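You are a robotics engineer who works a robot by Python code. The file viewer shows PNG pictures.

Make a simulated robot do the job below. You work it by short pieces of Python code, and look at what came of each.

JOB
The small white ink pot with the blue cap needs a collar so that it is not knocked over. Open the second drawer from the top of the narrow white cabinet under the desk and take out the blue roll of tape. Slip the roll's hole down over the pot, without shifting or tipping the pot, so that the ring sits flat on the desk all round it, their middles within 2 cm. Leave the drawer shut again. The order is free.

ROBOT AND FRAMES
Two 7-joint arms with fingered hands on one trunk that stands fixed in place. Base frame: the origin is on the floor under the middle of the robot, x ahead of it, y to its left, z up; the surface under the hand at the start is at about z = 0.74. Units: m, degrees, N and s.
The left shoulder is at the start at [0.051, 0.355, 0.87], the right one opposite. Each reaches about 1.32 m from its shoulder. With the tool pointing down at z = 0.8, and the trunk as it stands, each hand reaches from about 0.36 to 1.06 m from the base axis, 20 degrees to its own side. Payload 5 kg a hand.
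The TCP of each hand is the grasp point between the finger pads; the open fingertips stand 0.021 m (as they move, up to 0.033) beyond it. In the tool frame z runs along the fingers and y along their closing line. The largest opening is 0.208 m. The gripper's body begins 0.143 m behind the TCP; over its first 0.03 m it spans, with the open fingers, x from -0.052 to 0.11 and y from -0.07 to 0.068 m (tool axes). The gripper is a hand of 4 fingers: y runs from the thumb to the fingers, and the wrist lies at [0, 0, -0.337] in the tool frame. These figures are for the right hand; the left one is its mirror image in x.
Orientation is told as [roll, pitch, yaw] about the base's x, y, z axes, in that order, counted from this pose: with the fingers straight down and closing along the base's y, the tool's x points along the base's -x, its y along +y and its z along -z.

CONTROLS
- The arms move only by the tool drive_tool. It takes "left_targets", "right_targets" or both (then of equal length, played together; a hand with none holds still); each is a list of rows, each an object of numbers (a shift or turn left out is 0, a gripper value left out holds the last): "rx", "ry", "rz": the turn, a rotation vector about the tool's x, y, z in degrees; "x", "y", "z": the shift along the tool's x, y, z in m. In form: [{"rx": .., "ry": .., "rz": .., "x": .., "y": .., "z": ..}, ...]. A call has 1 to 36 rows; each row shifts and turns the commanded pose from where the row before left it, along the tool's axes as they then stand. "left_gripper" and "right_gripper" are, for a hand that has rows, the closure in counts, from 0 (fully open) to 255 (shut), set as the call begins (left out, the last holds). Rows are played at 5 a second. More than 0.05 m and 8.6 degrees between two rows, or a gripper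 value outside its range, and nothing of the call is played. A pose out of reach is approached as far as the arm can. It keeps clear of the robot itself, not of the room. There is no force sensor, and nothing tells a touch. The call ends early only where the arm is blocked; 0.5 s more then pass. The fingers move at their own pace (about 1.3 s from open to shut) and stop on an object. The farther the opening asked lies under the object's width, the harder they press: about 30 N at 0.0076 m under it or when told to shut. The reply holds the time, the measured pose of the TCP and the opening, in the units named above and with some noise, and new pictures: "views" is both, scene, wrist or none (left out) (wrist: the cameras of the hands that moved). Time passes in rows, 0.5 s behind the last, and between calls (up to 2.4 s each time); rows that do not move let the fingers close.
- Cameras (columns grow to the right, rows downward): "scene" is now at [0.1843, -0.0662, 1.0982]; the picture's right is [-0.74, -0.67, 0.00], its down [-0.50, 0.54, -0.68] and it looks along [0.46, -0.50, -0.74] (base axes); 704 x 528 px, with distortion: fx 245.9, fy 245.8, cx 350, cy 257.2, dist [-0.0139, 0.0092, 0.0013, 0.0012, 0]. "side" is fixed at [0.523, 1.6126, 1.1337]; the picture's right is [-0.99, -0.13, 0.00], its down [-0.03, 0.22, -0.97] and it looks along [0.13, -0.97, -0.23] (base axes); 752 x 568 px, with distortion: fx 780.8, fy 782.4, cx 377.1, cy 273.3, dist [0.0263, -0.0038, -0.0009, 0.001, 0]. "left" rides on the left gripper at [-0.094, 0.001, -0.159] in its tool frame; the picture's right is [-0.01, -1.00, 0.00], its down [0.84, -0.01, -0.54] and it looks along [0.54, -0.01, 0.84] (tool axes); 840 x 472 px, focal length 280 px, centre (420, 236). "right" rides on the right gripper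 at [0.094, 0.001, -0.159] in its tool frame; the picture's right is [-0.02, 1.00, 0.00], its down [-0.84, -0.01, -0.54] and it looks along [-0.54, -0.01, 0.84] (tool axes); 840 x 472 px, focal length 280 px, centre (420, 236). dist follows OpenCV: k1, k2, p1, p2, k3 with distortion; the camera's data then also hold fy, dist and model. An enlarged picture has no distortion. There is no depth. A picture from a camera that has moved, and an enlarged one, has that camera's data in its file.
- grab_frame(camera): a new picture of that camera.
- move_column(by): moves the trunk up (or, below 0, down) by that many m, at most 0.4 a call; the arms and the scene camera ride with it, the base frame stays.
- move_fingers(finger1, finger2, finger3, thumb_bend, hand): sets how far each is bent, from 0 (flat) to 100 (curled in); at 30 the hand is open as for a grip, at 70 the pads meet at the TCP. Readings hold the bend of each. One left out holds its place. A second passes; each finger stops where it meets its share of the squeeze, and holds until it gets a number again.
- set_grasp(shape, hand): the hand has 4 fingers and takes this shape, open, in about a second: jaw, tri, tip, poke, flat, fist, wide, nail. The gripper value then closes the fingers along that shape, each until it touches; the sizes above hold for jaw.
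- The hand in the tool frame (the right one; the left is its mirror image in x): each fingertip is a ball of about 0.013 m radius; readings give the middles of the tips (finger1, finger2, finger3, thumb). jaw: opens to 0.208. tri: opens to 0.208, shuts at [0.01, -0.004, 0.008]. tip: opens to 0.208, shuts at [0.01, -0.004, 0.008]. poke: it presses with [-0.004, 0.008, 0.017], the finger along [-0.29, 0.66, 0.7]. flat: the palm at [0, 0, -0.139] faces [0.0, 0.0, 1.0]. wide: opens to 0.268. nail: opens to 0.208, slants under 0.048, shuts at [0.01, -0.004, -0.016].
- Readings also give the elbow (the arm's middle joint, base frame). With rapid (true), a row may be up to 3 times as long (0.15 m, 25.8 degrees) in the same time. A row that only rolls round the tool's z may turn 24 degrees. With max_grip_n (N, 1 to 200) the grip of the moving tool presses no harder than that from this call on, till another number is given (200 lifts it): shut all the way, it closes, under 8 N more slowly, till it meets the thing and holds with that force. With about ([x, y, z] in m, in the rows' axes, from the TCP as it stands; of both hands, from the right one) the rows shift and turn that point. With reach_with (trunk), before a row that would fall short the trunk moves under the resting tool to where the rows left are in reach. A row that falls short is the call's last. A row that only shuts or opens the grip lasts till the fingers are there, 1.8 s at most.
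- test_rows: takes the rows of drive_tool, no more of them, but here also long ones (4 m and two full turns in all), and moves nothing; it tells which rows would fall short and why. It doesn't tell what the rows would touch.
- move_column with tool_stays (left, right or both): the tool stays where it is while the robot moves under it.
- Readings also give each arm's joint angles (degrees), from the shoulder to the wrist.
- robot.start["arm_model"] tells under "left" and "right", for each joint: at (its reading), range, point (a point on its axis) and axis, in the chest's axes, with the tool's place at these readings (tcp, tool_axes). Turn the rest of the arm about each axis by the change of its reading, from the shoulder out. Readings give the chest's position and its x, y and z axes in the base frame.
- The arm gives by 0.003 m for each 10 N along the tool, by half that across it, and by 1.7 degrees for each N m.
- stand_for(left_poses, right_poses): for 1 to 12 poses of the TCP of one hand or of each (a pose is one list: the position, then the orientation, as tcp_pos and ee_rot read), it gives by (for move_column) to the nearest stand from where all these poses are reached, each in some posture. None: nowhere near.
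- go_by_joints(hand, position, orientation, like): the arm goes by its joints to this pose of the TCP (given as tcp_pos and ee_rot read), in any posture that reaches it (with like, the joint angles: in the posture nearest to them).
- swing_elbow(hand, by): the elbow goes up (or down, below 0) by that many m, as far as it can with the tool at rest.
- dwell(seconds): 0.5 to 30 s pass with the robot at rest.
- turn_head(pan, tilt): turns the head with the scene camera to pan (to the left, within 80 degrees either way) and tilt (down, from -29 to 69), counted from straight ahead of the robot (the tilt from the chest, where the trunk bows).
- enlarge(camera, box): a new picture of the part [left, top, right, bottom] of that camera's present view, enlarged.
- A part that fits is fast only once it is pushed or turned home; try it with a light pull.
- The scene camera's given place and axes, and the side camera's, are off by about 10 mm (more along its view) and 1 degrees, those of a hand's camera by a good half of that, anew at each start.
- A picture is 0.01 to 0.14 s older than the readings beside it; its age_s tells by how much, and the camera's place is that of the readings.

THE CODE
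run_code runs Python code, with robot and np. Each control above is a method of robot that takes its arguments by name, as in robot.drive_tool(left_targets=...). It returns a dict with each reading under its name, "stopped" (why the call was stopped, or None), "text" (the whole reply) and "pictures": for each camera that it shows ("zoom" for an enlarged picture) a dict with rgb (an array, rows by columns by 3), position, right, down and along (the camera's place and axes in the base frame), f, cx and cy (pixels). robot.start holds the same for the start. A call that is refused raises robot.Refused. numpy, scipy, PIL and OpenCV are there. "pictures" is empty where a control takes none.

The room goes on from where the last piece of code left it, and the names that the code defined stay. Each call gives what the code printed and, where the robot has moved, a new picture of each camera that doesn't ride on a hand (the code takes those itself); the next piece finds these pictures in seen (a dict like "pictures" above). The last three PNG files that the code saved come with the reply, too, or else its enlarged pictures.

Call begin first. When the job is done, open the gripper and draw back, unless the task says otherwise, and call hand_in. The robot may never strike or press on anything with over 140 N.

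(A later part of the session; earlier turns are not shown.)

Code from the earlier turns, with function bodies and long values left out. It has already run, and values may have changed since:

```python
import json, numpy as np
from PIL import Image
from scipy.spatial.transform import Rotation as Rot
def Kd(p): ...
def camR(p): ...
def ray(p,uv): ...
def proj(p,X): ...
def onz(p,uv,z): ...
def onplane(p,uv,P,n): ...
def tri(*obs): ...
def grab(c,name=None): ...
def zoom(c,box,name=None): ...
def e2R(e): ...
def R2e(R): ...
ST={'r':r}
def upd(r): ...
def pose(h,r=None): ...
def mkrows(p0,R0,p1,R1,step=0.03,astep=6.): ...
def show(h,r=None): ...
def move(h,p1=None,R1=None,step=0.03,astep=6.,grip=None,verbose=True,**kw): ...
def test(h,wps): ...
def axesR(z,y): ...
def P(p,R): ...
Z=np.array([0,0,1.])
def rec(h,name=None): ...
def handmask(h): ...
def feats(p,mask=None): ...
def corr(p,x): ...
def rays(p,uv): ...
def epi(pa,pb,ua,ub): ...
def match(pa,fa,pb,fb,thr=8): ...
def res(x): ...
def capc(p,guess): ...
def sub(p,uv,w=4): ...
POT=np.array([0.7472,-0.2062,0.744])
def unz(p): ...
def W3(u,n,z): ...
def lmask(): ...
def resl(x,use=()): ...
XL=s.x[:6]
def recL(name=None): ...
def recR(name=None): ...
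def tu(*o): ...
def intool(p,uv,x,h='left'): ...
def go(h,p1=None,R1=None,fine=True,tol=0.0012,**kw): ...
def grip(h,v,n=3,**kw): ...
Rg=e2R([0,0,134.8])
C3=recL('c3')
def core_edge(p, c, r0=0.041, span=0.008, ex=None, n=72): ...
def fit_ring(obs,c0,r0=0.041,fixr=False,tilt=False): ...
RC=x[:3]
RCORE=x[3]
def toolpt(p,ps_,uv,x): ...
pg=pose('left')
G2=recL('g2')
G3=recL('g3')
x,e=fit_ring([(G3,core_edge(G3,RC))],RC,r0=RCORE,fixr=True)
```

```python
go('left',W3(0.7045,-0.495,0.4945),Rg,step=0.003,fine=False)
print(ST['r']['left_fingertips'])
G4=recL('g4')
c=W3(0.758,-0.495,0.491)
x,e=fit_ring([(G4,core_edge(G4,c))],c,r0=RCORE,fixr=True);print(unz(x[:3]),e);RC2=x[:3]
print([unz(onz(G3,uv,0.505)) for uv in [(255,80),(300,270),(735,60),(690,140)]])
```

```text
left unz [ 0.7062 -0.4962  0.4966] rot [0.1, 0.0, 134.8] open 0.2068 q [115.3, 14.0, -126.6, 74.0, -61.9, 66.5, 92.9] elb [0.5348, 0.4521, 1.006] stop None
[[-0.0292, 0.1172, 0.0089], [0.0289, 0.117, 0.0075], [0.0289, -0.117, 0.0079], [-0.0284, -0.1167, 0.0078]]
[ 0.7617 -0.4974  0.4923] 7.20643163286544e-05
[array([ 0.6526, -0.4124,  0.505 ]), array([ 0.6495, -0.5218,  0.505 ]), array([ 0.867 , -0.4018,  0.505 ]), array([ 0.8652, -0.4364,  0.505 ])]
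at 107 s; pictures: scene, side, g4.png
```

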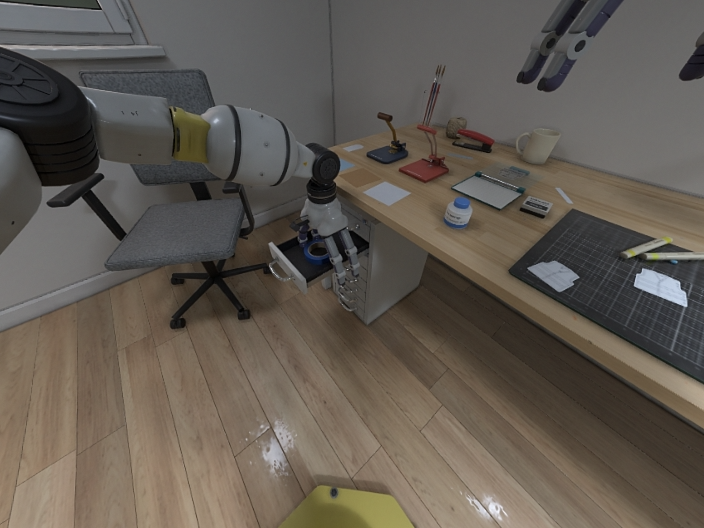

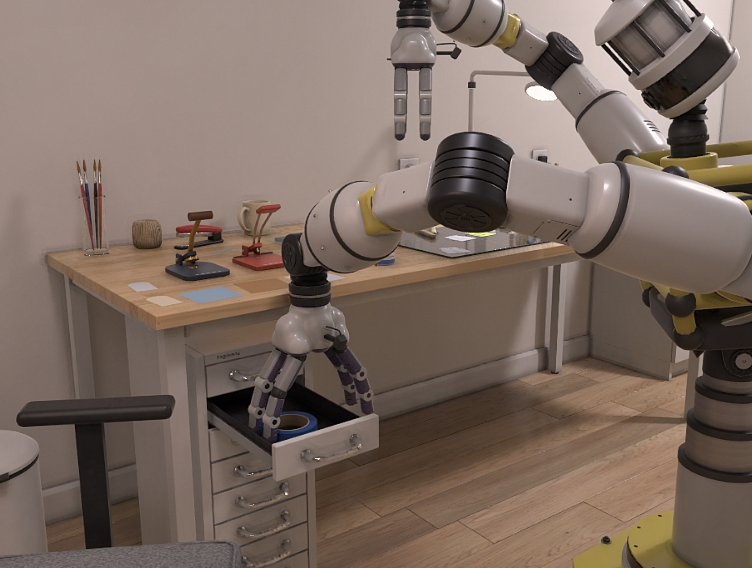

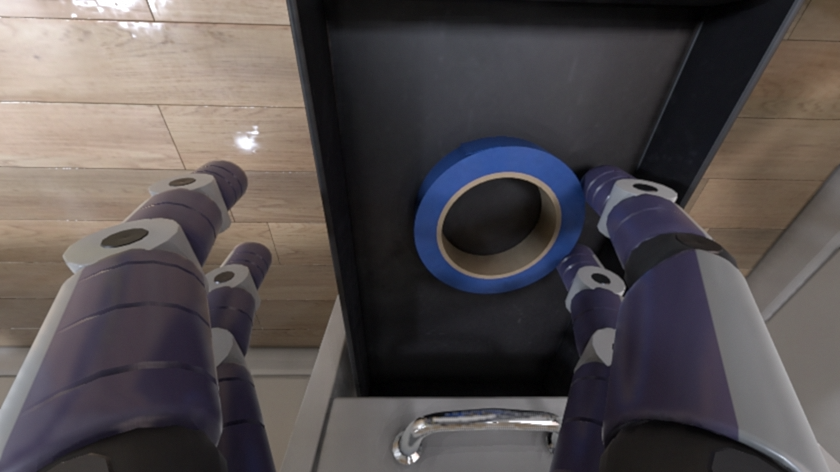

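```python
go('left',W3(0.7030,-0.495,0.4955),Rg,step=0.003,fine=False)
go('left',W3(0.706,-0.495,0.4955),Rg,step=0.003,fine=False)
go('left',W3(0.707,-0.494,0.535),Rg,step=0.006,fine=False)
grip('left',118)
go('left',W3(0.758,-0.496,0.528),Rg,step=0.01,fine=False)
G5=recL('g5')
x,e=fit_ring([(G5,core_edge(G5,c))],c,r0=RCORE,fixr=True);print(unz(x[:3]),e);RC2=x[:3]
print([unz(onz(G5,uv,0.505)) for uv in [(240,60),(590,60)]])
```

```text
left unz [ 0.7018 -0.4929  0.4937] rot [0.1, 0.0, 134.8] open 0.2068 q [115.3, 14.1, -126.7, 74.6, -62.0, 66.1, 93.4] elb [0.5333, 0.4504, 1.0032] stop None
left unz [ 0.7071 -0.4963  0.4947] rot [0.1, 0.0, 134.8] open 0.2068 q [115.1, 14.0, -126.5, 73.7, -61.9, 66.5, 92.8] elb [0.5324, 0.4492, 1.0047] stop None
left unz [ 0.7055 -0.4939  0.5372] rot [0.1, 0.0, 134.8] open 0.2068 q [117.6, 14.7, -125.3, 74.5, -60.9, 69.1, 92.7] elb [0.528, 0.4587, 1.0233] stop None
open 0.1105 [[-0.0289, 0.0674, 0.0089], [0.0297, 0.0684, 0.0074], [0.0294, -0.069, 0.0082], [-0.0286, -0.0678, 0.0084]] [49.0, 49.0, 49.0, 49.0] [ 0.7054 -0.4939  0.5372] [0.1, 0.0, 134.8]
left unz [ 0.7602 -0.4948  0.5281] rot [-0.3, -0.3, 134.8] open 0.111 q [115.1, 15.0, -125.2, 67.7, -61.2, 70.8, 86.9] elb [0.532, 0.4571, 1.0055] stop None
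[ 0.7577 -0.4975  0.492 ] 7.570445929890035e-05
[array([ 0.6656, -0.4036,  0.505 ]), array([ 0.8566, -0.4008,  0.505 ])]
at 117 s; pictures: scene, side, g5.png
```

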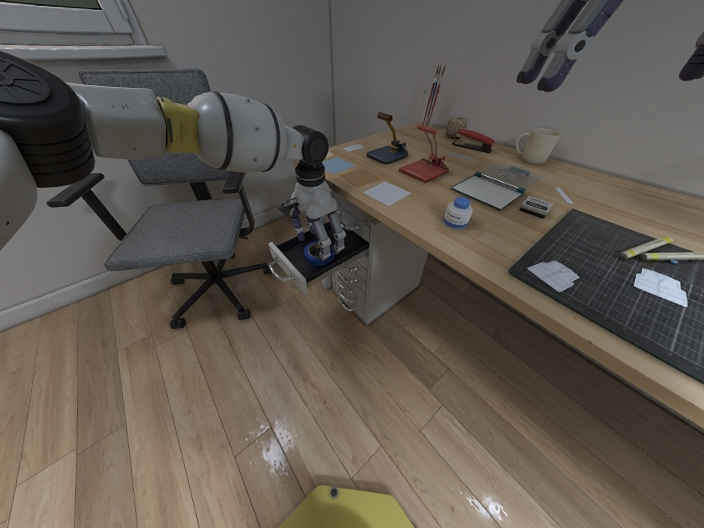

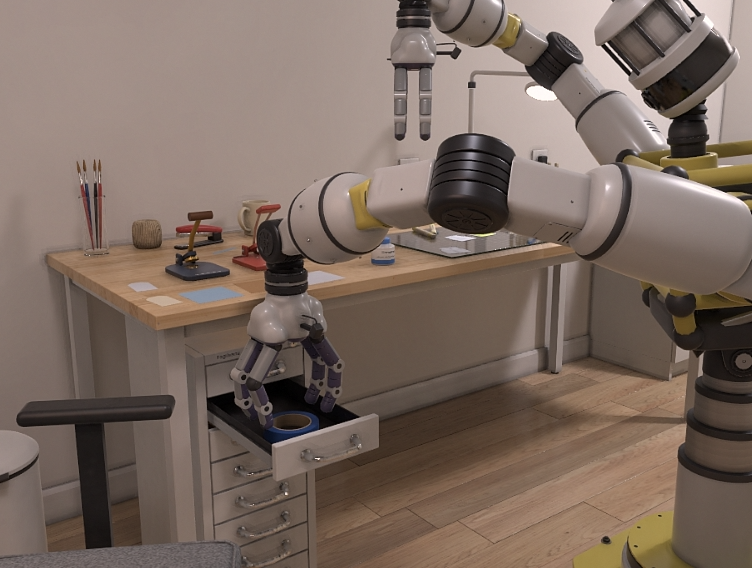

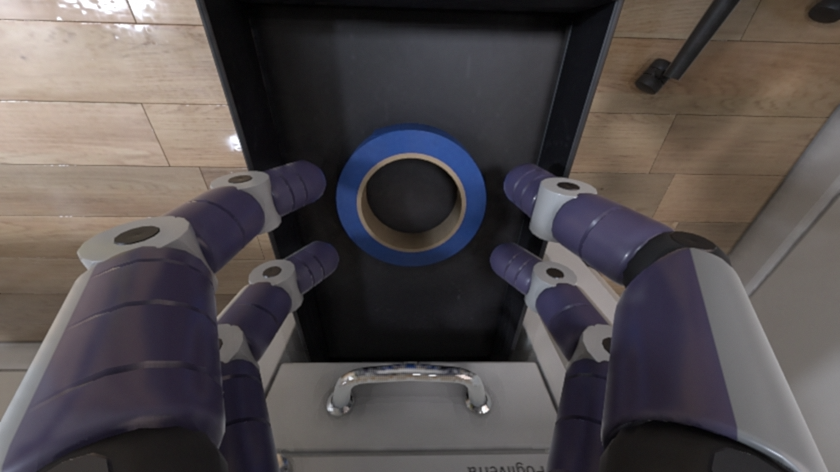

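```python
CMD={}
def cgo(h,p1=None,R1=None,step=0.03,astep=6.,grip=None,alpha=0.3,**kw):
    if h not in CMD: CMD[h]=pose(h)
    p0,R0=CMD[h];p1=p0 if p1 is None else np.array(p1,float);R1=R0 if R1 is None else R1
    rows=mkrows(p0,R0,p1,R1,step,astep);st=None
    for i in range(0,len(rows),36):
        a={h+'_targets':rows[i:i+36]}
        if grip is not None: a[h+'_gripper']=grip
        r=upd(robot.drive_tool(**a,**kw));st=r['stopped']
        if st: print('STOPPED',r['text']);break
    r=upd(robot.dwell(seconds=0.5));p,R=pose(h)
    if st or np.linalg.norm(p-p1)>0.008: CMD[h]=(p,R);print('off by',unz(p-p1))
    else: CMD[h]=(p1+alpha*(p-p1),R1@Rot.from_rotvec(alpha*Rot.from_matrix(R1.T@R).as_rotvec()).as_matrix())
    print(h,'unz',unz(p),'rot',r[h+'_ee_rot'],'open',r[h+'_opening'],'q',r[h+'_joint angles'],'elb',r[h+'_elbow'],'stop',st)
    return st
for uv in [(337,203),(486,203),(412,266),(362,203),(461,203),(412,158)]: print(uv,np.linalg.norm(onz(G5,uv,RC2[2])-RC2))
for h in (0.022,0.024,0.026): print(h,np.linalg.norm((onz(G5,(412,233),RC2[2]-h)-RC2)[:2]),np.linalg.norm((onz(G5,(412,123.5),RC2[2]-h)-RC2)[:2]))
CMD['left']=(W3(0.7592,-0.4953,0.5281),e2R([-0.15,-0.15,134.8]))
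cgo('left',W3(0.7575,-0.4975,0.508),Rg,step=0.005)
G6=recL('g6')
cgo('left',W3(0.7575,-0.4975,0.497),Rg,step=0.004)
G7=recL('g7');print(ST['r']['left_fingertips'])
x,e=fit_ring([(G7,core_edge(G7,c))],c,r0=RCORE,fixr=True);print(unz(x[:3]),e)
zg=zoom('side',[220,370,360,470],'s1')
```

```text
(337, 203) 0.05602703452274037
(486, 203) 0.057124195008634804
(412, 266) 0.056776725641755475
(362, 203) 0.03732687379592679
(461, 203) 0.03803816036422359
(412, 158) 0.03780474617968364
0.022 0.03647773498323097 0.056451663441951364
0.024 0.03769456238782508 0.05609681587168253
0.026 0.038911403036383664 0.05574196852937179
left unz [ 0.7586 -0.4986  0.5097] rot [-0.1, 0.1, 134.8] open 0.111 q [113.8, 14.9, -125.3, 67.5, -61.6, 69.6, 87.0] elb [0.5385, 0.4583, 0.9955] stop None
left unz [ 0.7582 -0.498   0.4986] rot [-0.1, 0.1, 134.8] open 0.111 q [113.7, 14.3, -127.0, 67.3, -60.5, 68.1, 86.6] elb [0.5382, 0.4536, 0.9956] stop None
[[-0.0289, 0.0674, 0.0089], [0.0297, 0.0684, 0.0074], [0.0294, -0.069, 0.0082], [-0.0286, -0.0678, 0.0084]]
[ 0.7574 -0.4974  0.4919] 5.296967262105948e-05
at 121 s; pictures: scene, side, g6.png, g7.png, s1.png
```

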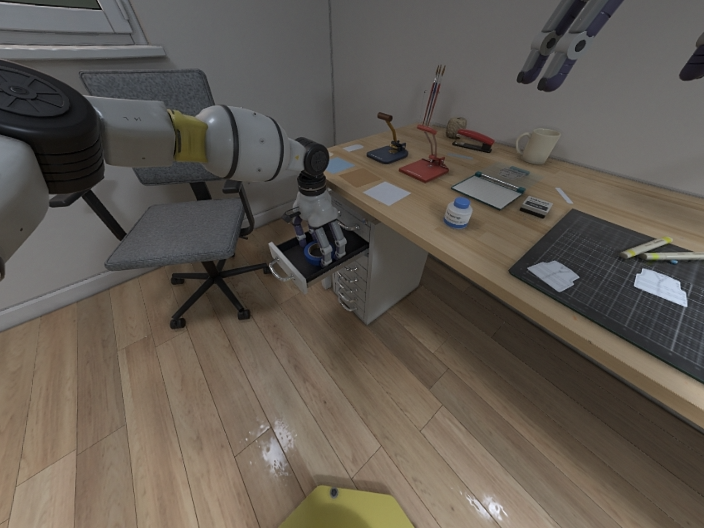

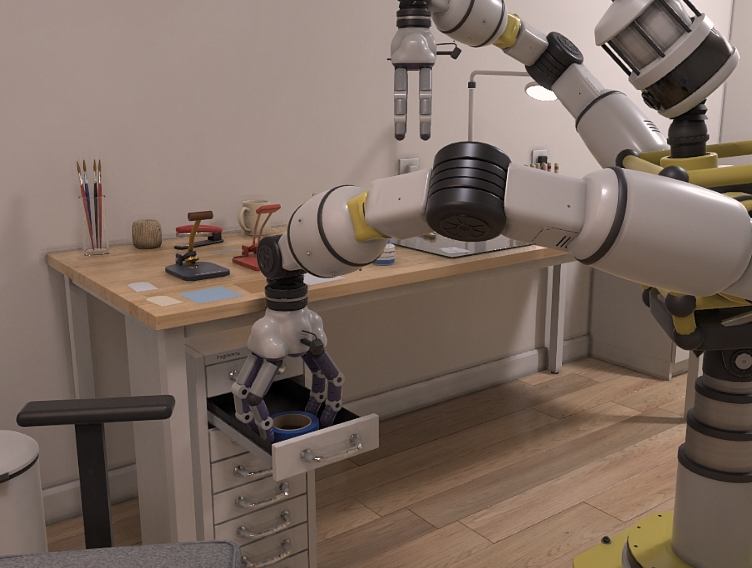

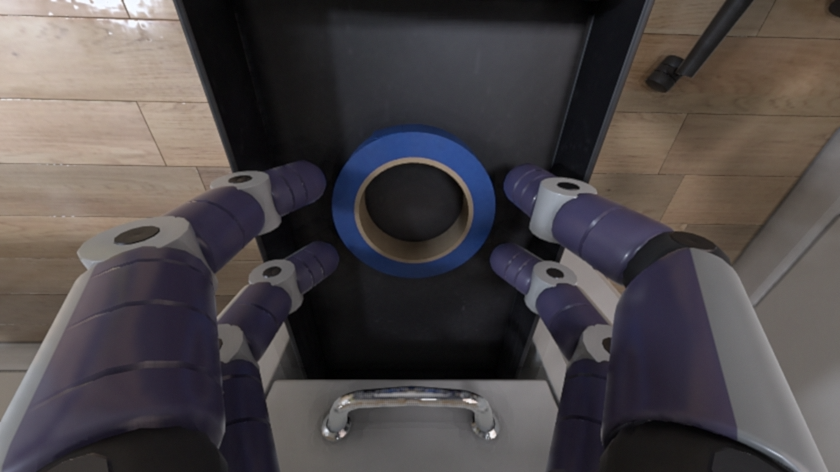

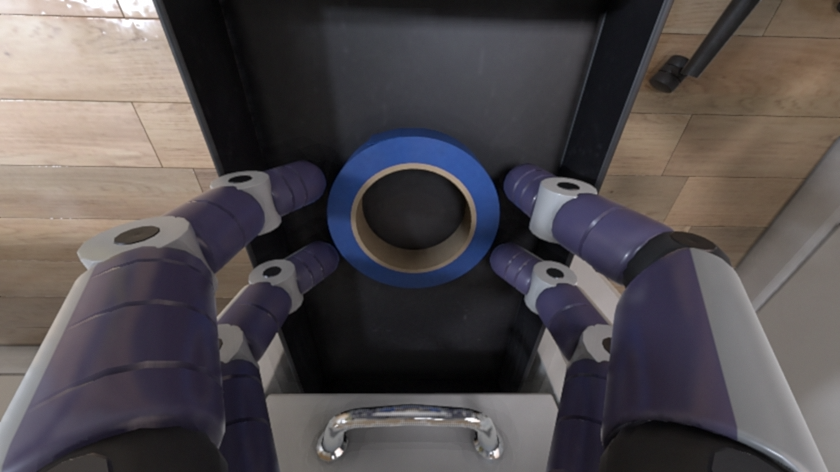

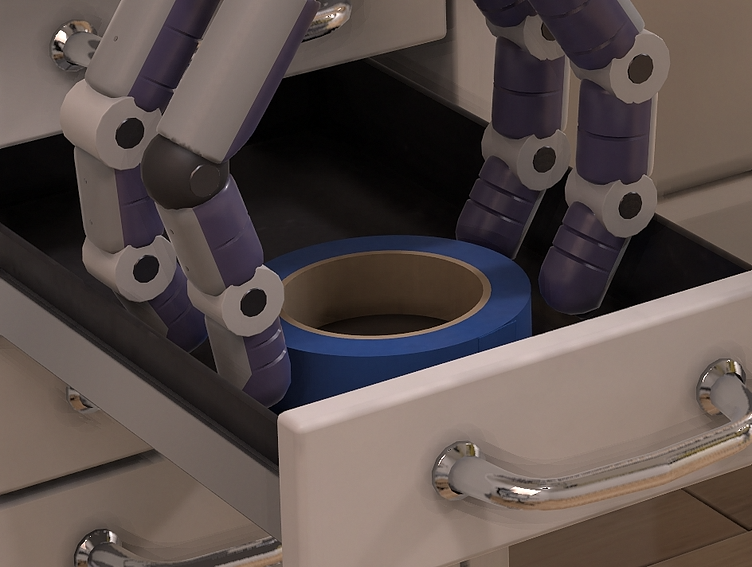

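```python
cgo('left',W3(0.7573,-0.4973,0.4908),Rg,step=0.003)
grip('left',255,n=6,max_grip_n=20)
def ring_in_tool(p,ct=None,tilt=False):
    p0,R0=pose('left');c=p0+R0@(np.array([0,0,0.]) if ct is None else ct)
    uv=core_edge(p,c);x,e=fit_ring([(p,uv)],c,r0=RCORE,fixr=True,tilt=tilt)
    print('ring',unz(x[:3]),'in tool',R0.T@(x[:3]-p0),'tilt',np.degrees(x[4:6]),len(uv),round(e,5));return x
G8=recL('g8');ring_in_tool(G8);ring_in_tool(G8,tilt=True)
cgo('left',W3(0.7573,-0.4973,0.503),Rg,step=0.004)
G9=recL('g9');ring_in_tool(G9);ring_in_tool(G9,tilt=True);print(ST['r']['left_fingertips'])
zg=zoom('side',[220,370,360,470],'s1')
```

```text
left unz [ 0.7577 -0.4976  0.4929] rot [-0.1, 0.2, 134.8] open 0.1107 q [113.5, 14.4, -127.1, 67.7, -60.8, 67.6, 86.8] elb [0.5355, 0.4526, 0.9876] stop None
open 0.091 [[-0.0287, 0.0592, 0.0084], [0.0286, 0.0594, 0.0084], [0.0292, -0.0564, 0.0077], [-0.0303, -0.058, 0.0087]] [52.0, 52.0, 53.0, 52.0] [ 0.7569 -0.4969  0.4908] [0.1, 0.0, 134.8]
ring [ 0.7564 -0.4966  0.4937] in tool [-0.0003  0.0006 -0.0029] tilt [0. 0.] 72 7e-05
ring [ 0.7564 -0.4966  0.4937] in tool [-0.0003  0.0006 -0.0029] tilt [0.0615 0.0364] 72 7e-05
left unz [ 0.7566 -0.4966  0.5013] rot [0.0, 0.1, 134.8] open 0.091 q [114.0, 14.5, -126.9, 67.8, -60.5, 68.2, 86.8] elb [0.5352, 0.4544, 0.9949] stop None
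ring [ 0.7563 -0.4954  0.5019] in tool [-0.0012  0.0004 -0.0006] tilt [0. 0.] 72 7e-05
ring [ 0.7563 -0.4954  0.5018] in tool [-0.0012  0.0004 -0.0005] tilt [-0.1307 -0.0445] 72 7e-05
[[-0.0287, 0.0592, 0.0084], [0.0286, 0.0594, 0.0084], [0.0292, -0.0564, 0.0077], [-0.0303, -0.058, 0.0087]]
at 126 s; pictures: scene, side, g8.png, g9.png, s1.png
```

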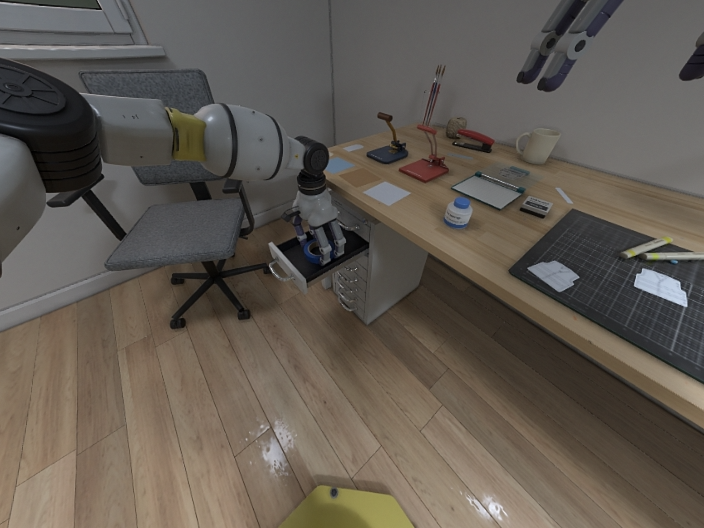

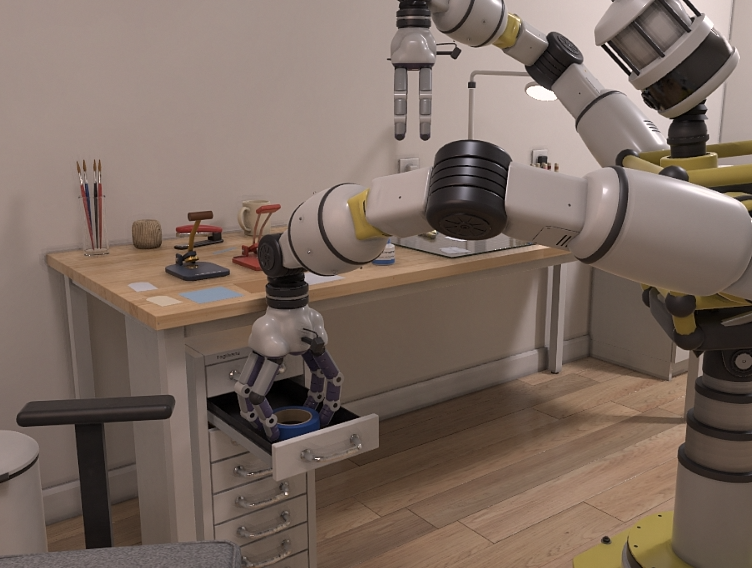

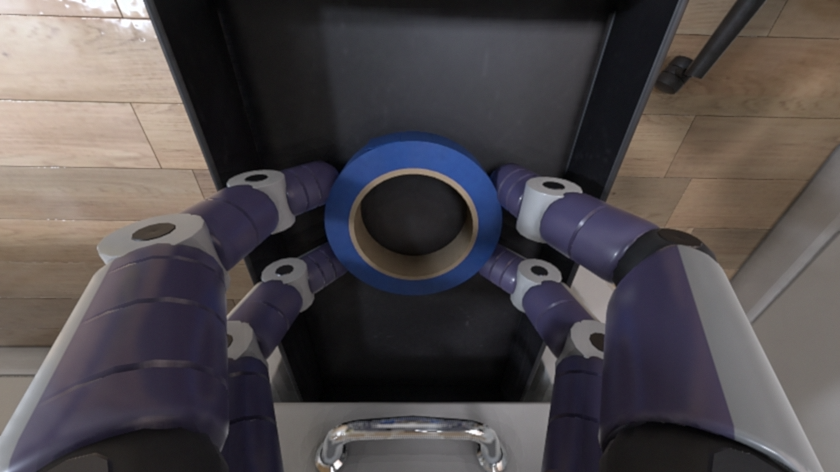

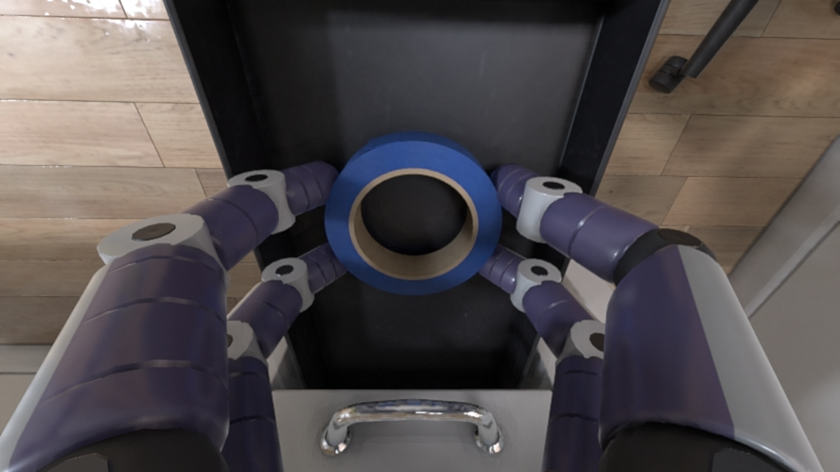

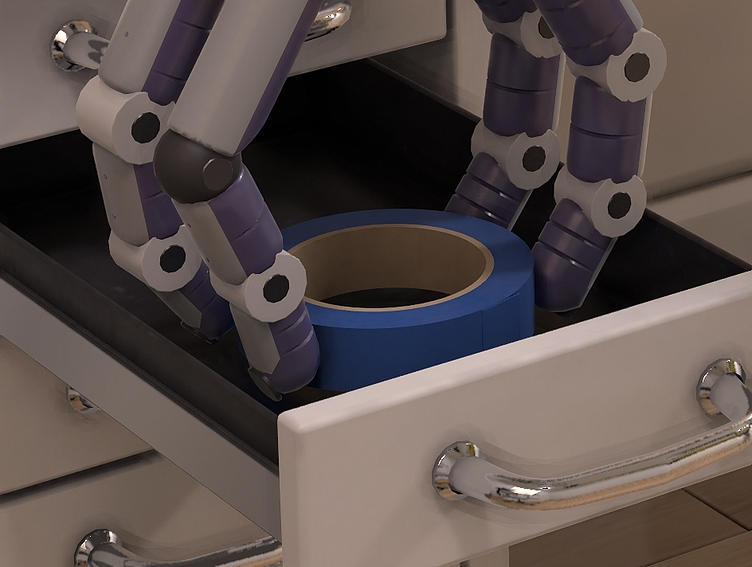

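```python
cgo('left',W3(0.757,-0.465,0.525),Rg,step=0.008)
cgo('left',W3(0.757,-0.45,0.60),Rg,step=0.015)
G=recL('g9');ring_in_tool(G,tilt=True)
cgo('left',W3(0.72,-0.44,0.86),Rg,step=0.025)
G=recL('g9');ring_in_tool(G,tilt=True)
for yaw in (134.8,110,90,60,45,0):
    Rd=e2R([0,0,yaw])
    print(yaw,robot.stand_for(left_poses=[P(POT+Z*z,Rd) for z in (0.02,0.07,0.12)])['text'])
```

```text
left unz [ 0.7565 -0.4649  0.525 ] rot [0.1, 0.2, 134.8] open 0.091 q [117.2, 18.2, -127.1, 74.0, -61.1, 68.1, 88.5] elb [0.5189, 0.4864, 1.0227] stop None
left unz [ 0.757  -0.4505  0.598 ] rot [0.1, 0.2, 134.8] open 0.091 q [121.9, 20.3, -125.3, 75.8, -59.7, 72.7, 88.2] elb [0.5031, 0.5011, 1.0571] stop None
ring [ 0.7561 -0.4499  0.5996] in tool [-0.0007  0.0009 -0.0016] tilt [-0.0055 -0.041 ] 72 7e-05
left unz [ 0.7198 -0.4431  0.8611] rot [-0.1, -0.3, 134.8] open 0.0909 q [135.1, 17.9, -118.6, 68.0, -51.6, 91.7, 86.2] elb [0.4513, 0.4779, 1.1625] stop None
ring [ 0.718  -0.4404  0.8626] in tool [-0.0027  0.0018 -0.0015] tilt [ 0.0077 -0.374 ] 72 6e-05
134.8 by: 0.2
110 by: 0.2
90 by: 0.2
60 by: 0.2
45 by: 0.2
0 by: 0.2
at 133 s; pictures: scene, side, g9.png
```

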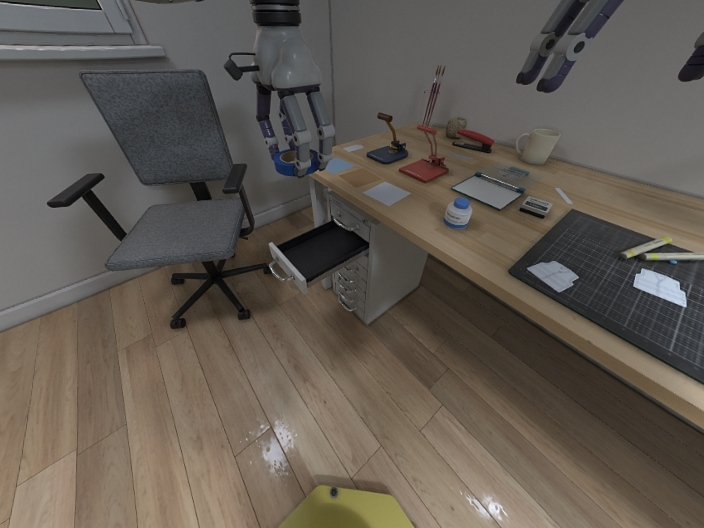

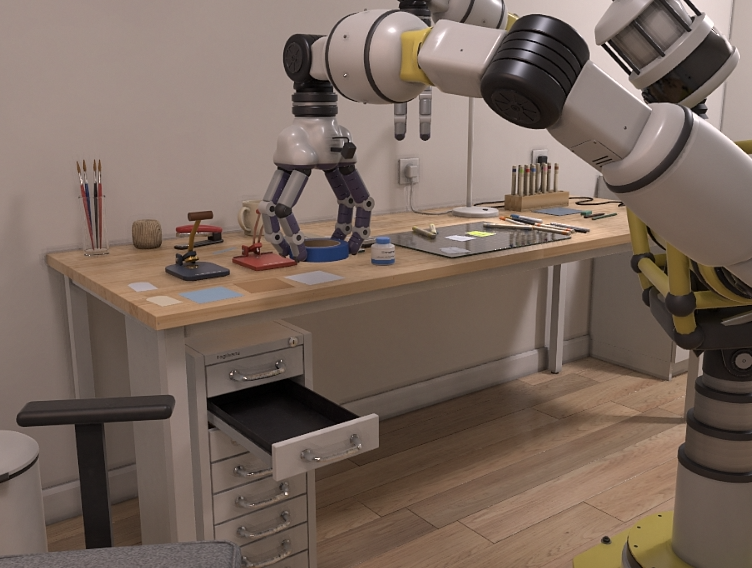

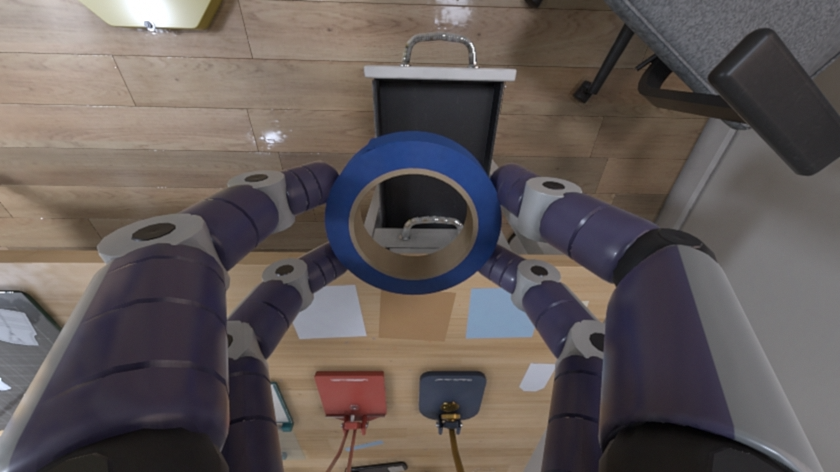

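```python
r=upd(robot.move_column(by=0.25));print(r['text'])
CMD.clear()
upd(robot.dwell(seconds=0.5))
print(test('right',[([0.48,-0.52,1.25],e2R([0,0,5]))]))
for yaw in (134.8,90,45):
    Rd=e2R([0,0,yaw])
    print(yaw,test('left',[(W3(0.55,-0.52,0.92),Rd),(POT+0.13*Z,Rd),(POT+0.02*Z,Rd),(POT+0.15*Z,Rd)]))
```

```text
time: 136.8
left_tcp_pos: [0.8214, 0.193, 1.1092]
left_ee_rot: [0.1, -0.4, 134.9]
left_opening: 0.0909
left_shape: jaw
left_bend: [52.0, 52.0, 53.0, 52.0]
left_fingertips: [[-0.0287, 0.0592, 0.0084], [0.0286, 0.0594, 0.0084], [0.0292, -0.0564, 0.0077], [-0.0303, -0.058, 0.0087]]
left_joint angles: [118.5, 18.1, -102.3, 61.4, -65.0, 100.5, 87.4]
left_elbow: [0.4606, 0.4762, 1.3476]
right_tcp_pos: [0.6888, -0.3399, 1.3017]
right_ee_rot: [0.2, -0.2, 4.6]
right_opening: 0.2081
right_shape: jaw
right_bend: [30.0, 30.0, 30.0, 30.0]
right_fingertips: [[0.0294, 0.1168, 0.0077], [-0.0293, 0.1169, 0.0077], [-0.0299, -0.1169, 0.0083], [0.0291, -0.1172, 0.0079]]
right_joint angles: [132.7, 32.5, -98.2, 70.7, -60.1, 115.1, 127.8]
right_elbow: [0.3558, -0.5979, 1.4225]
trunk travel left (down, up): [-0.5, 0.121]
chest position: [0.0019, -0.0012, 1.1218]
chest axes: [[1.0, 0.0, -0.0051], [0.0, 1.0, 0.0001], [0.0051, -0.0001, 1.0]]
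head pan, tilt: [5.0, 45.1]
every row is in reach
right fingertips at the last pose, as now bent (base frame): [[0.442, -0.406, 1.245], [0.5, -0.401, 1.244], [0.52, -0.634, 1.245], [0.463, -0.639, 1.245]]
134.8 every row is in reach
left fingertips at the last pose, as now bent (base frame): [[0.684, -0.227, 0.882], [0.725, -0.268, 0.882], [0.807, -0.187, 0.883], [0.767, -0.144, 0.882]]
90 every row is in reach
left fingertips at the last pose, as now bent (base frame): [[0.688, -0.177, 0.882], [0.687, -0.235, 0.882], [0.802, -0.235, 0.883], [0.805, -0.176, 0.883]]
45 every row is in reach
left fingertips at the last pose, as now bent (base frame): [[0.726, -0.144, 0.882], [0.684, -0.185, 0.882], [0.765, -0.266, 0.883], [0.809, -0.226, 0.883]]
at 137 s; pictures: scene, side
```

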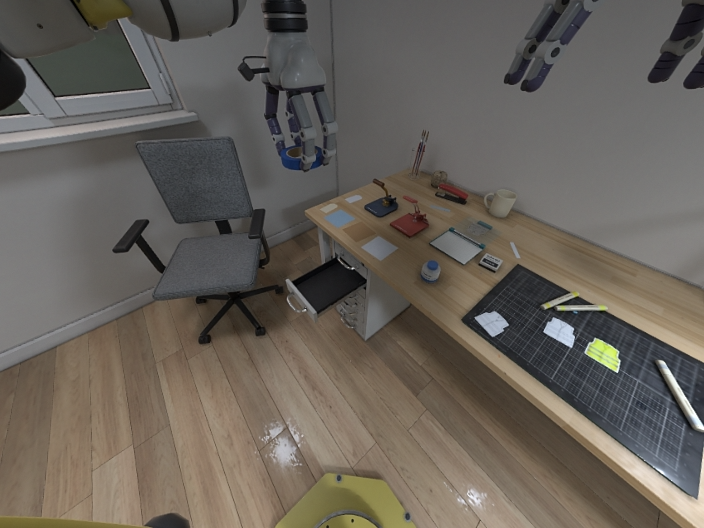

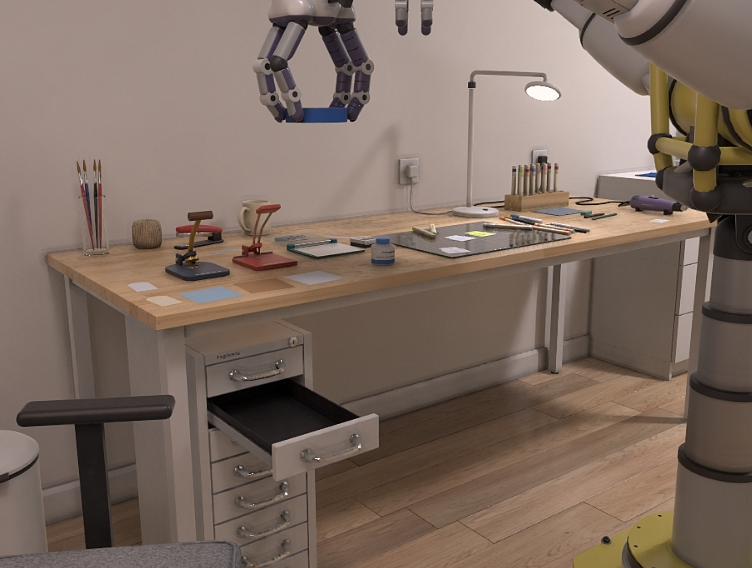

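```python
cgo('right',[0.52,-0.50,1.29],e2R([0,0,5]))
cgo('left',W3(0.52,-0.54,0.93),Rg,step=0.025)
cgo('left',W3(0.385,-0.58,0.90),Rg,step=0.02)
K1=recL('k1');ring_in_tool(K1,tilt=True)
print(proj(K1,POT+0.058*Z))
upd(robot.turn_head(pan=-20,tilt=40))
```

```text
right unz [ 0.0182 -0.7235  1.2912] rot [0.0, 0.3, 5.3] open 0.2081 q [153.4, 53.4, -115.5, 93.2, -52.1, 115.2, 124.7] elb [0.1877, -0.7471, 1.4064] stop None
left unz [ 0.5202 -0.5403  0.9295] rot [-0.2, 0.2, 134.5] open 0.0909 q [110.1, 7.6, -103.3, 73.8, -68.4, 85.8, 107.6] elb [0.5045, 0.3853, 1.2855] stop None
left unz [ 0.3826 -0.5788  0.9034] rot [0.4, 0.1, 134.6] open 0.0908 q [109.0, -2.6, -102.1, 72.7, -67.9, 83.5, 116.7] elb [0.5011, 0.2948, 1.2792] stop None
ring [ 0.3836 -0.5797  0.9041] in tool [ 0.0009 -0.001  -0.0007] tilt [-0.0969  0.2557] 72 7e-05
[415.3806 252.1403]
at 147 s; pictures: scene, side, k1.png
```

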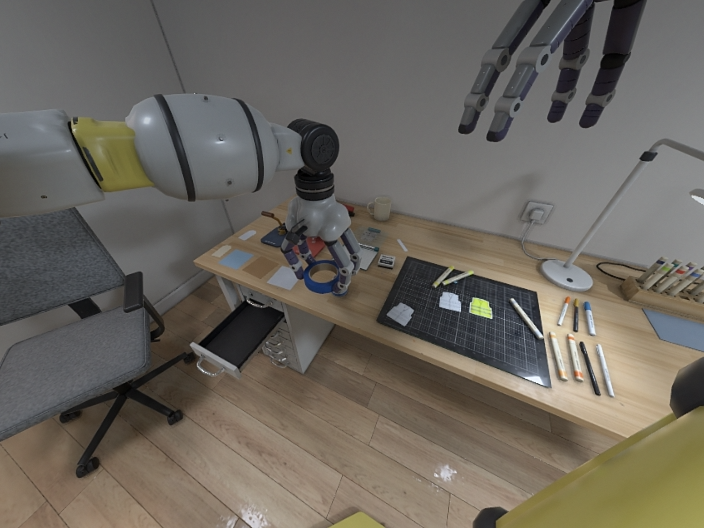

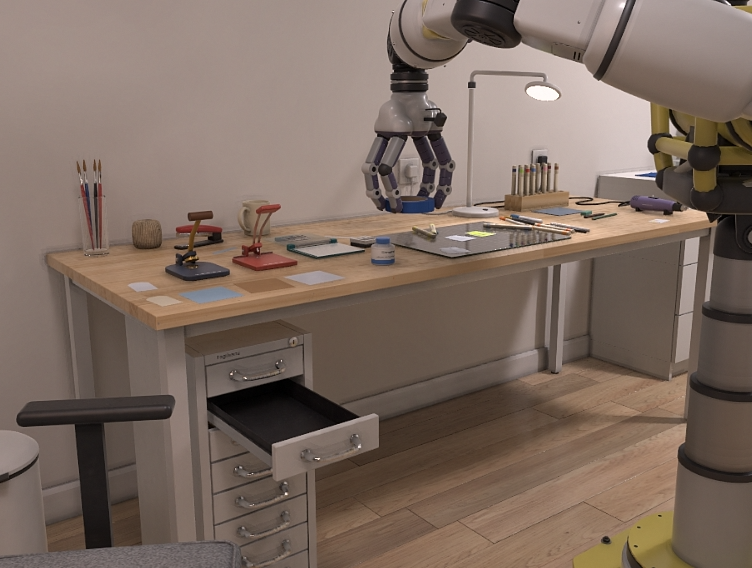

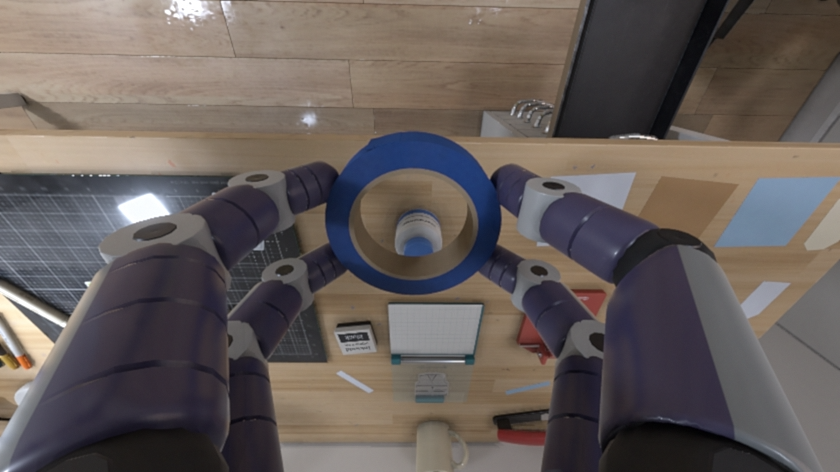

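```python
from PIL import ImageDraw
def circ(c,r,n=90):
    a=np.linspace(0,2*np.pi,n);return np.array(c)+r*np.c_[np.cos(a),np.sin(a),0*a]
def overlay(p,cs,name):
    im=Image.fromarray(p['rgb']).copy();d=ImageDraw.Draw(im)
    for c,r,col in cs:
        for u in proj(p,circ(c,r)): d.ellipse([u[0]-0.7,u[1]-0.7,u[0]+0.7,u[1]+0.7],fill=col)
    im.save(name+'.png')
def potc(P0): return [(P0+0.060*Z,0.0160,'red'),(P0+0.002*Z,0.0279,'lime'),(P0+0.040*Z,0.0279,'yellow')]
cgo('left',W3(0.385,-0.62,0.885),Rg,step=0.015)
K2=corr(zoom('left',[330,130,500,300]),XL);overlay(K2,potc(POT),'k2')
cgo('left',W3(0.385,-0.6728,0.865),Rg,step=0.012)
K3=corr(zoom('left',[330,100,500,270]),XL);overlay(K3,potc(POT),'k3')
ring_in_tool(recL(),tilt=True)
zg=zoom('side',[320,190,450,290],'s1')
```

```text
left unz [ 0.3842 -0.6194  0.8859] rot [-0.2, -0.1, 134.6] open 0.0908 q [106.9, -7.4, -103.0, 64.0, -68.6, 84.3, 112.9] elb [0.5053, 0.2527, 1.2582] stop None
left unz [ 0.3867 -0.6729  0.8643] rot [-0.2, -0.1, 134.6] open 0.0908 q [103.5, -14.6, -103.8, 49.4, -69.2, 85.9, 106.3] elb [0.4953, 0.189, 1.2261] stop None
ring [ 0.3857 -0.672   0.8661] in tool [-0.0008  0.0009 -0.0018] tilt [-0.2927 -0.1252] 72 5e-05
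at 151 s; pictures: scene, side, k2.png, k3.png, s1.png
```

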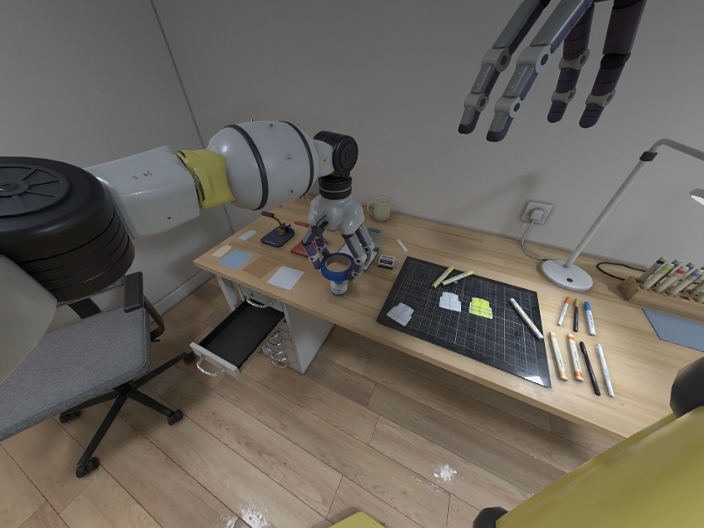

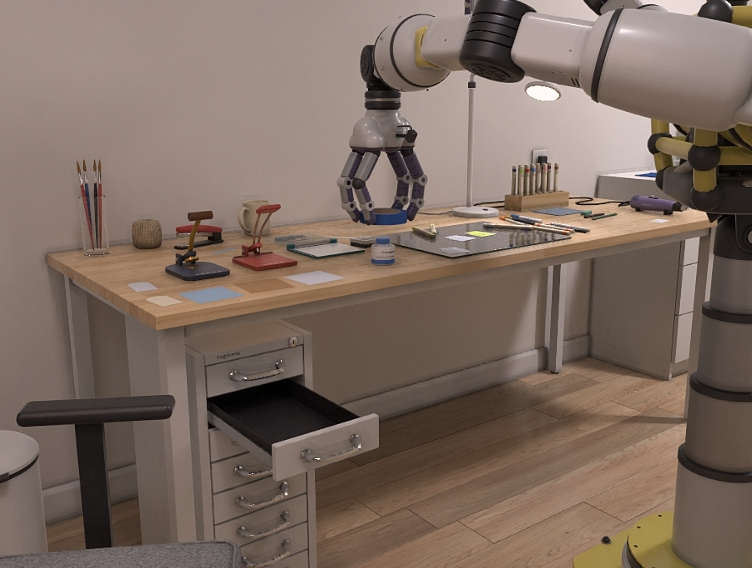

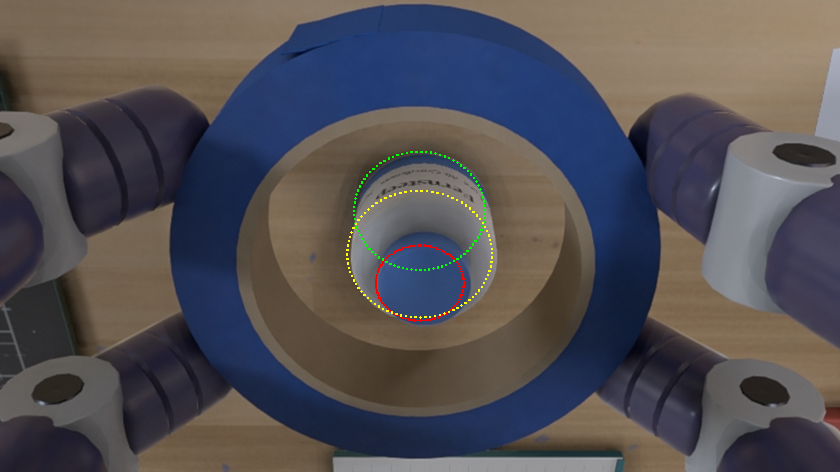

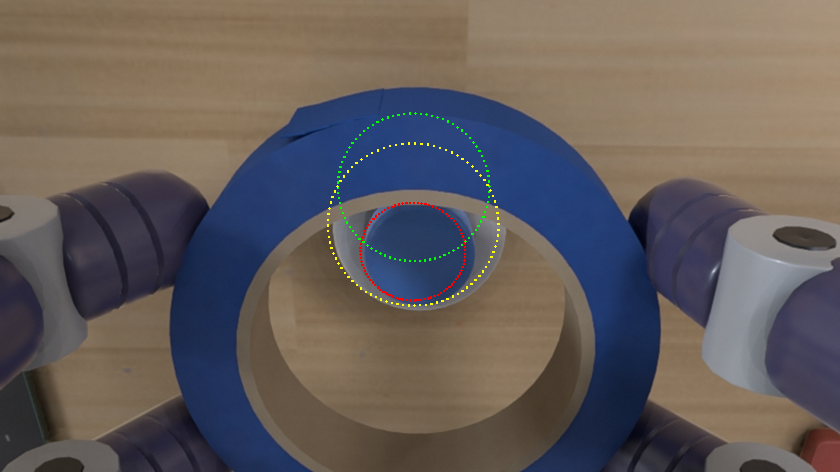

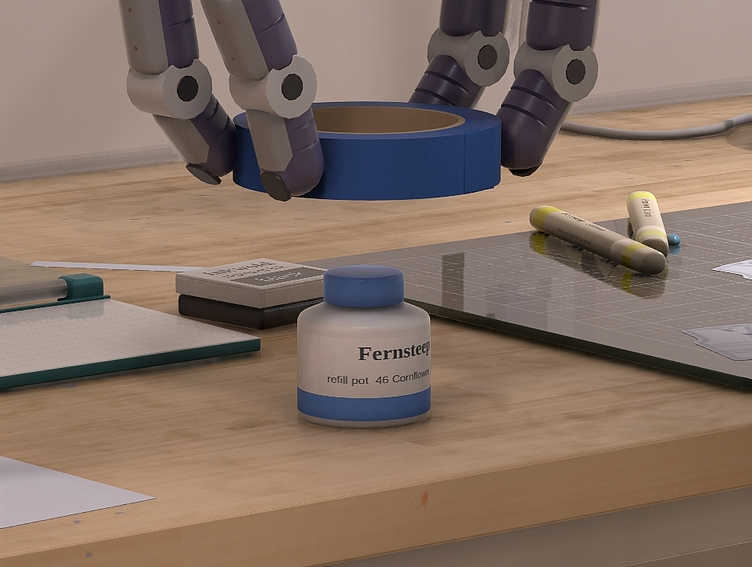

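```python
PT2=W3(0.3860,-0.6738,0.74)
cgo('left',W3(0.3862,-0.6742,0.812),Rg,step=0.007)
K4=corr(zoom('left',[330,120,500,300]),XL);overlay(K4,potc(PT2),'k4')
ring_in_tool(recL(),tilt=True)
zg=zoom('side',[320,190,450,290],'s1')
zs=zoom('scene',[290,235,390,315],'s2')
```

```text
left unz [ 0.3846 -0.6741  0.8124] rot [-0.1, -0.1, 134.6] open 0.0908 q [100.4, -15.0, -105.5, 49.7, -70.8, 83.0, 106.7] elb [0.4983, 0.1888, 1.1992] stop None
ring [ 0.3834 -0.6739  0.8141] in tool [-0.0001  0.0012 -0.0017] tilt [-0.0715 -0.1555] 72 7e-05
at 154 s; pictures: scene, side, k4.png, s1.png, s2.png
```

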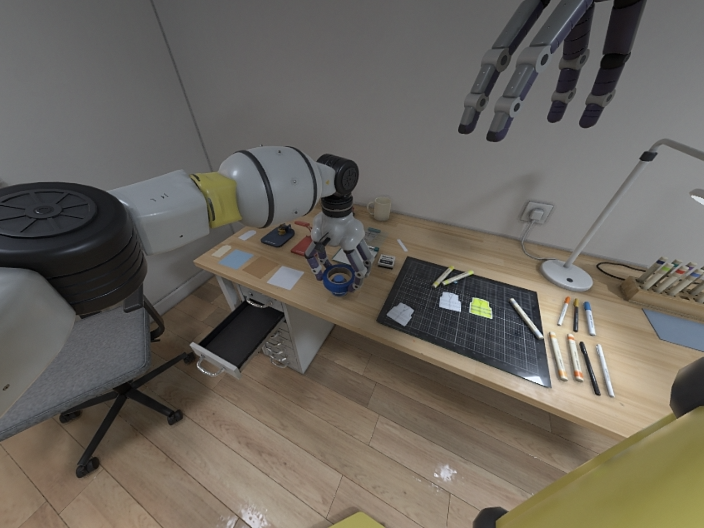

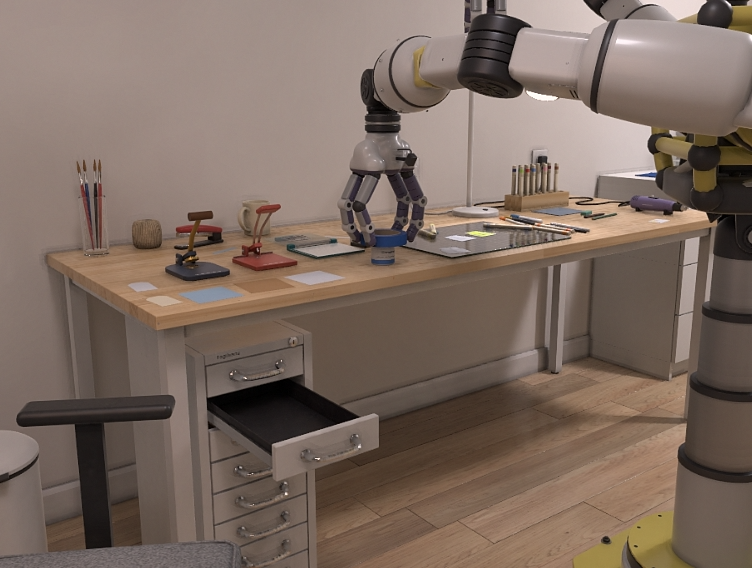

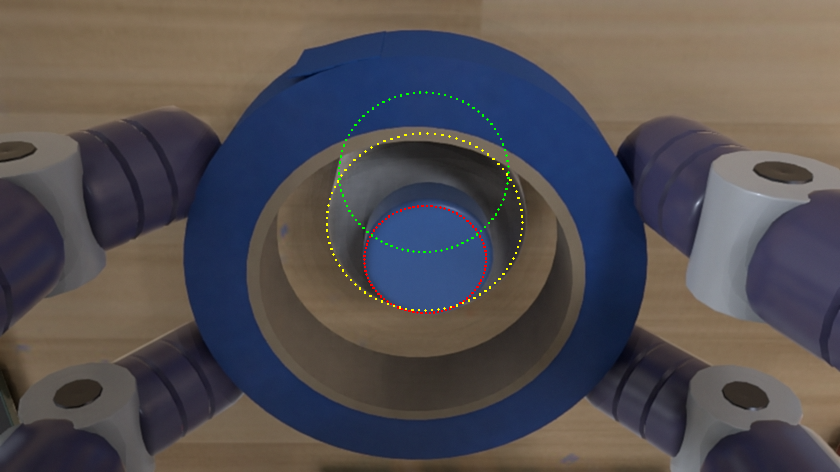

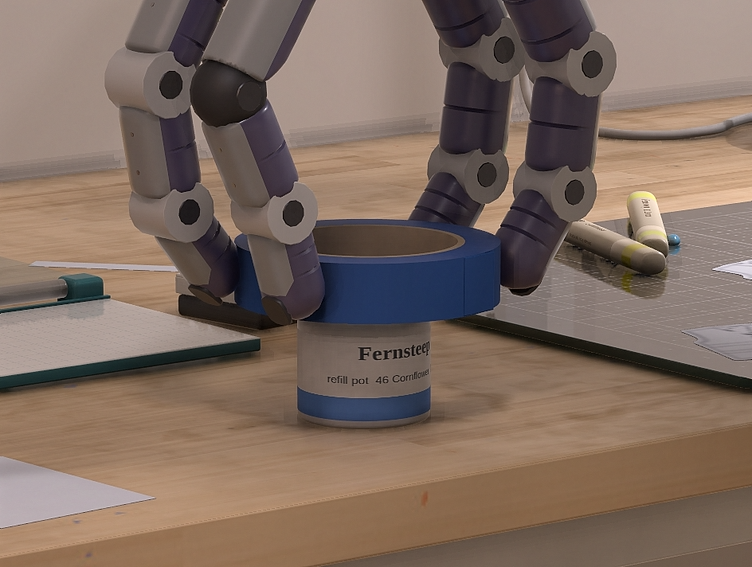

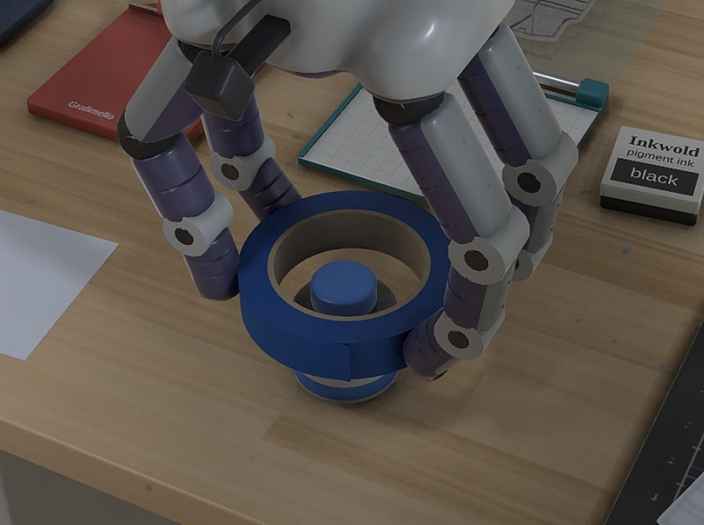

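```python
cgo('left',W3(0.3882,-0.6742,0.808),Rg,step=0.003)
ring_in_tool(recL(),tilt=True)
cgo('left',W3(0.3880,-0.6742,0.772),Rg,step=0.004)
K5=corr(zoom('left',[330,120,500,300]),XL);overlay(K5,potc(PT2),'k5')
ring_in_tool(recL(),tilt=True)
zg=zoom('side',[320,190,450,290],'s1')
zs=zoom('scene',[290,235,390,315],'s2')
```

```text
left unz [ 0.3879 -0.6754  0.8091] rot [-0.1, -0.1, 134.6] open 0.0908 q [100.0, -15.0, -105.7, 49.5, -71.0, 82.8, 106.5] elb [0.4992, 0.1927, 1.1947] stop None
ring [ 0.3865 -0.6746  0.8097] in tool [-0.0008  0.0014 -0.0006] tilt [-0.2967 -0.1248] 72 6e-05
left unz [ 0.3882 -0.6741  0.7717] rot [0.0, 0.1, 135.0] open 0.0908 q [97.8, -14.8, -106.8, 49.7, -72.0, 80.7, 106.9] elb [0.5013, 0.1915, 1.1742] stop None
ring [ 0.3874 -0.6738  0.7736] in tool [-0.0002  0.0007 -0.0019] tilt [-0.1165  0.2442] 70 7e-05
at 158 s; pictures: scene, side, k5.png, s1.png, s2.png
```

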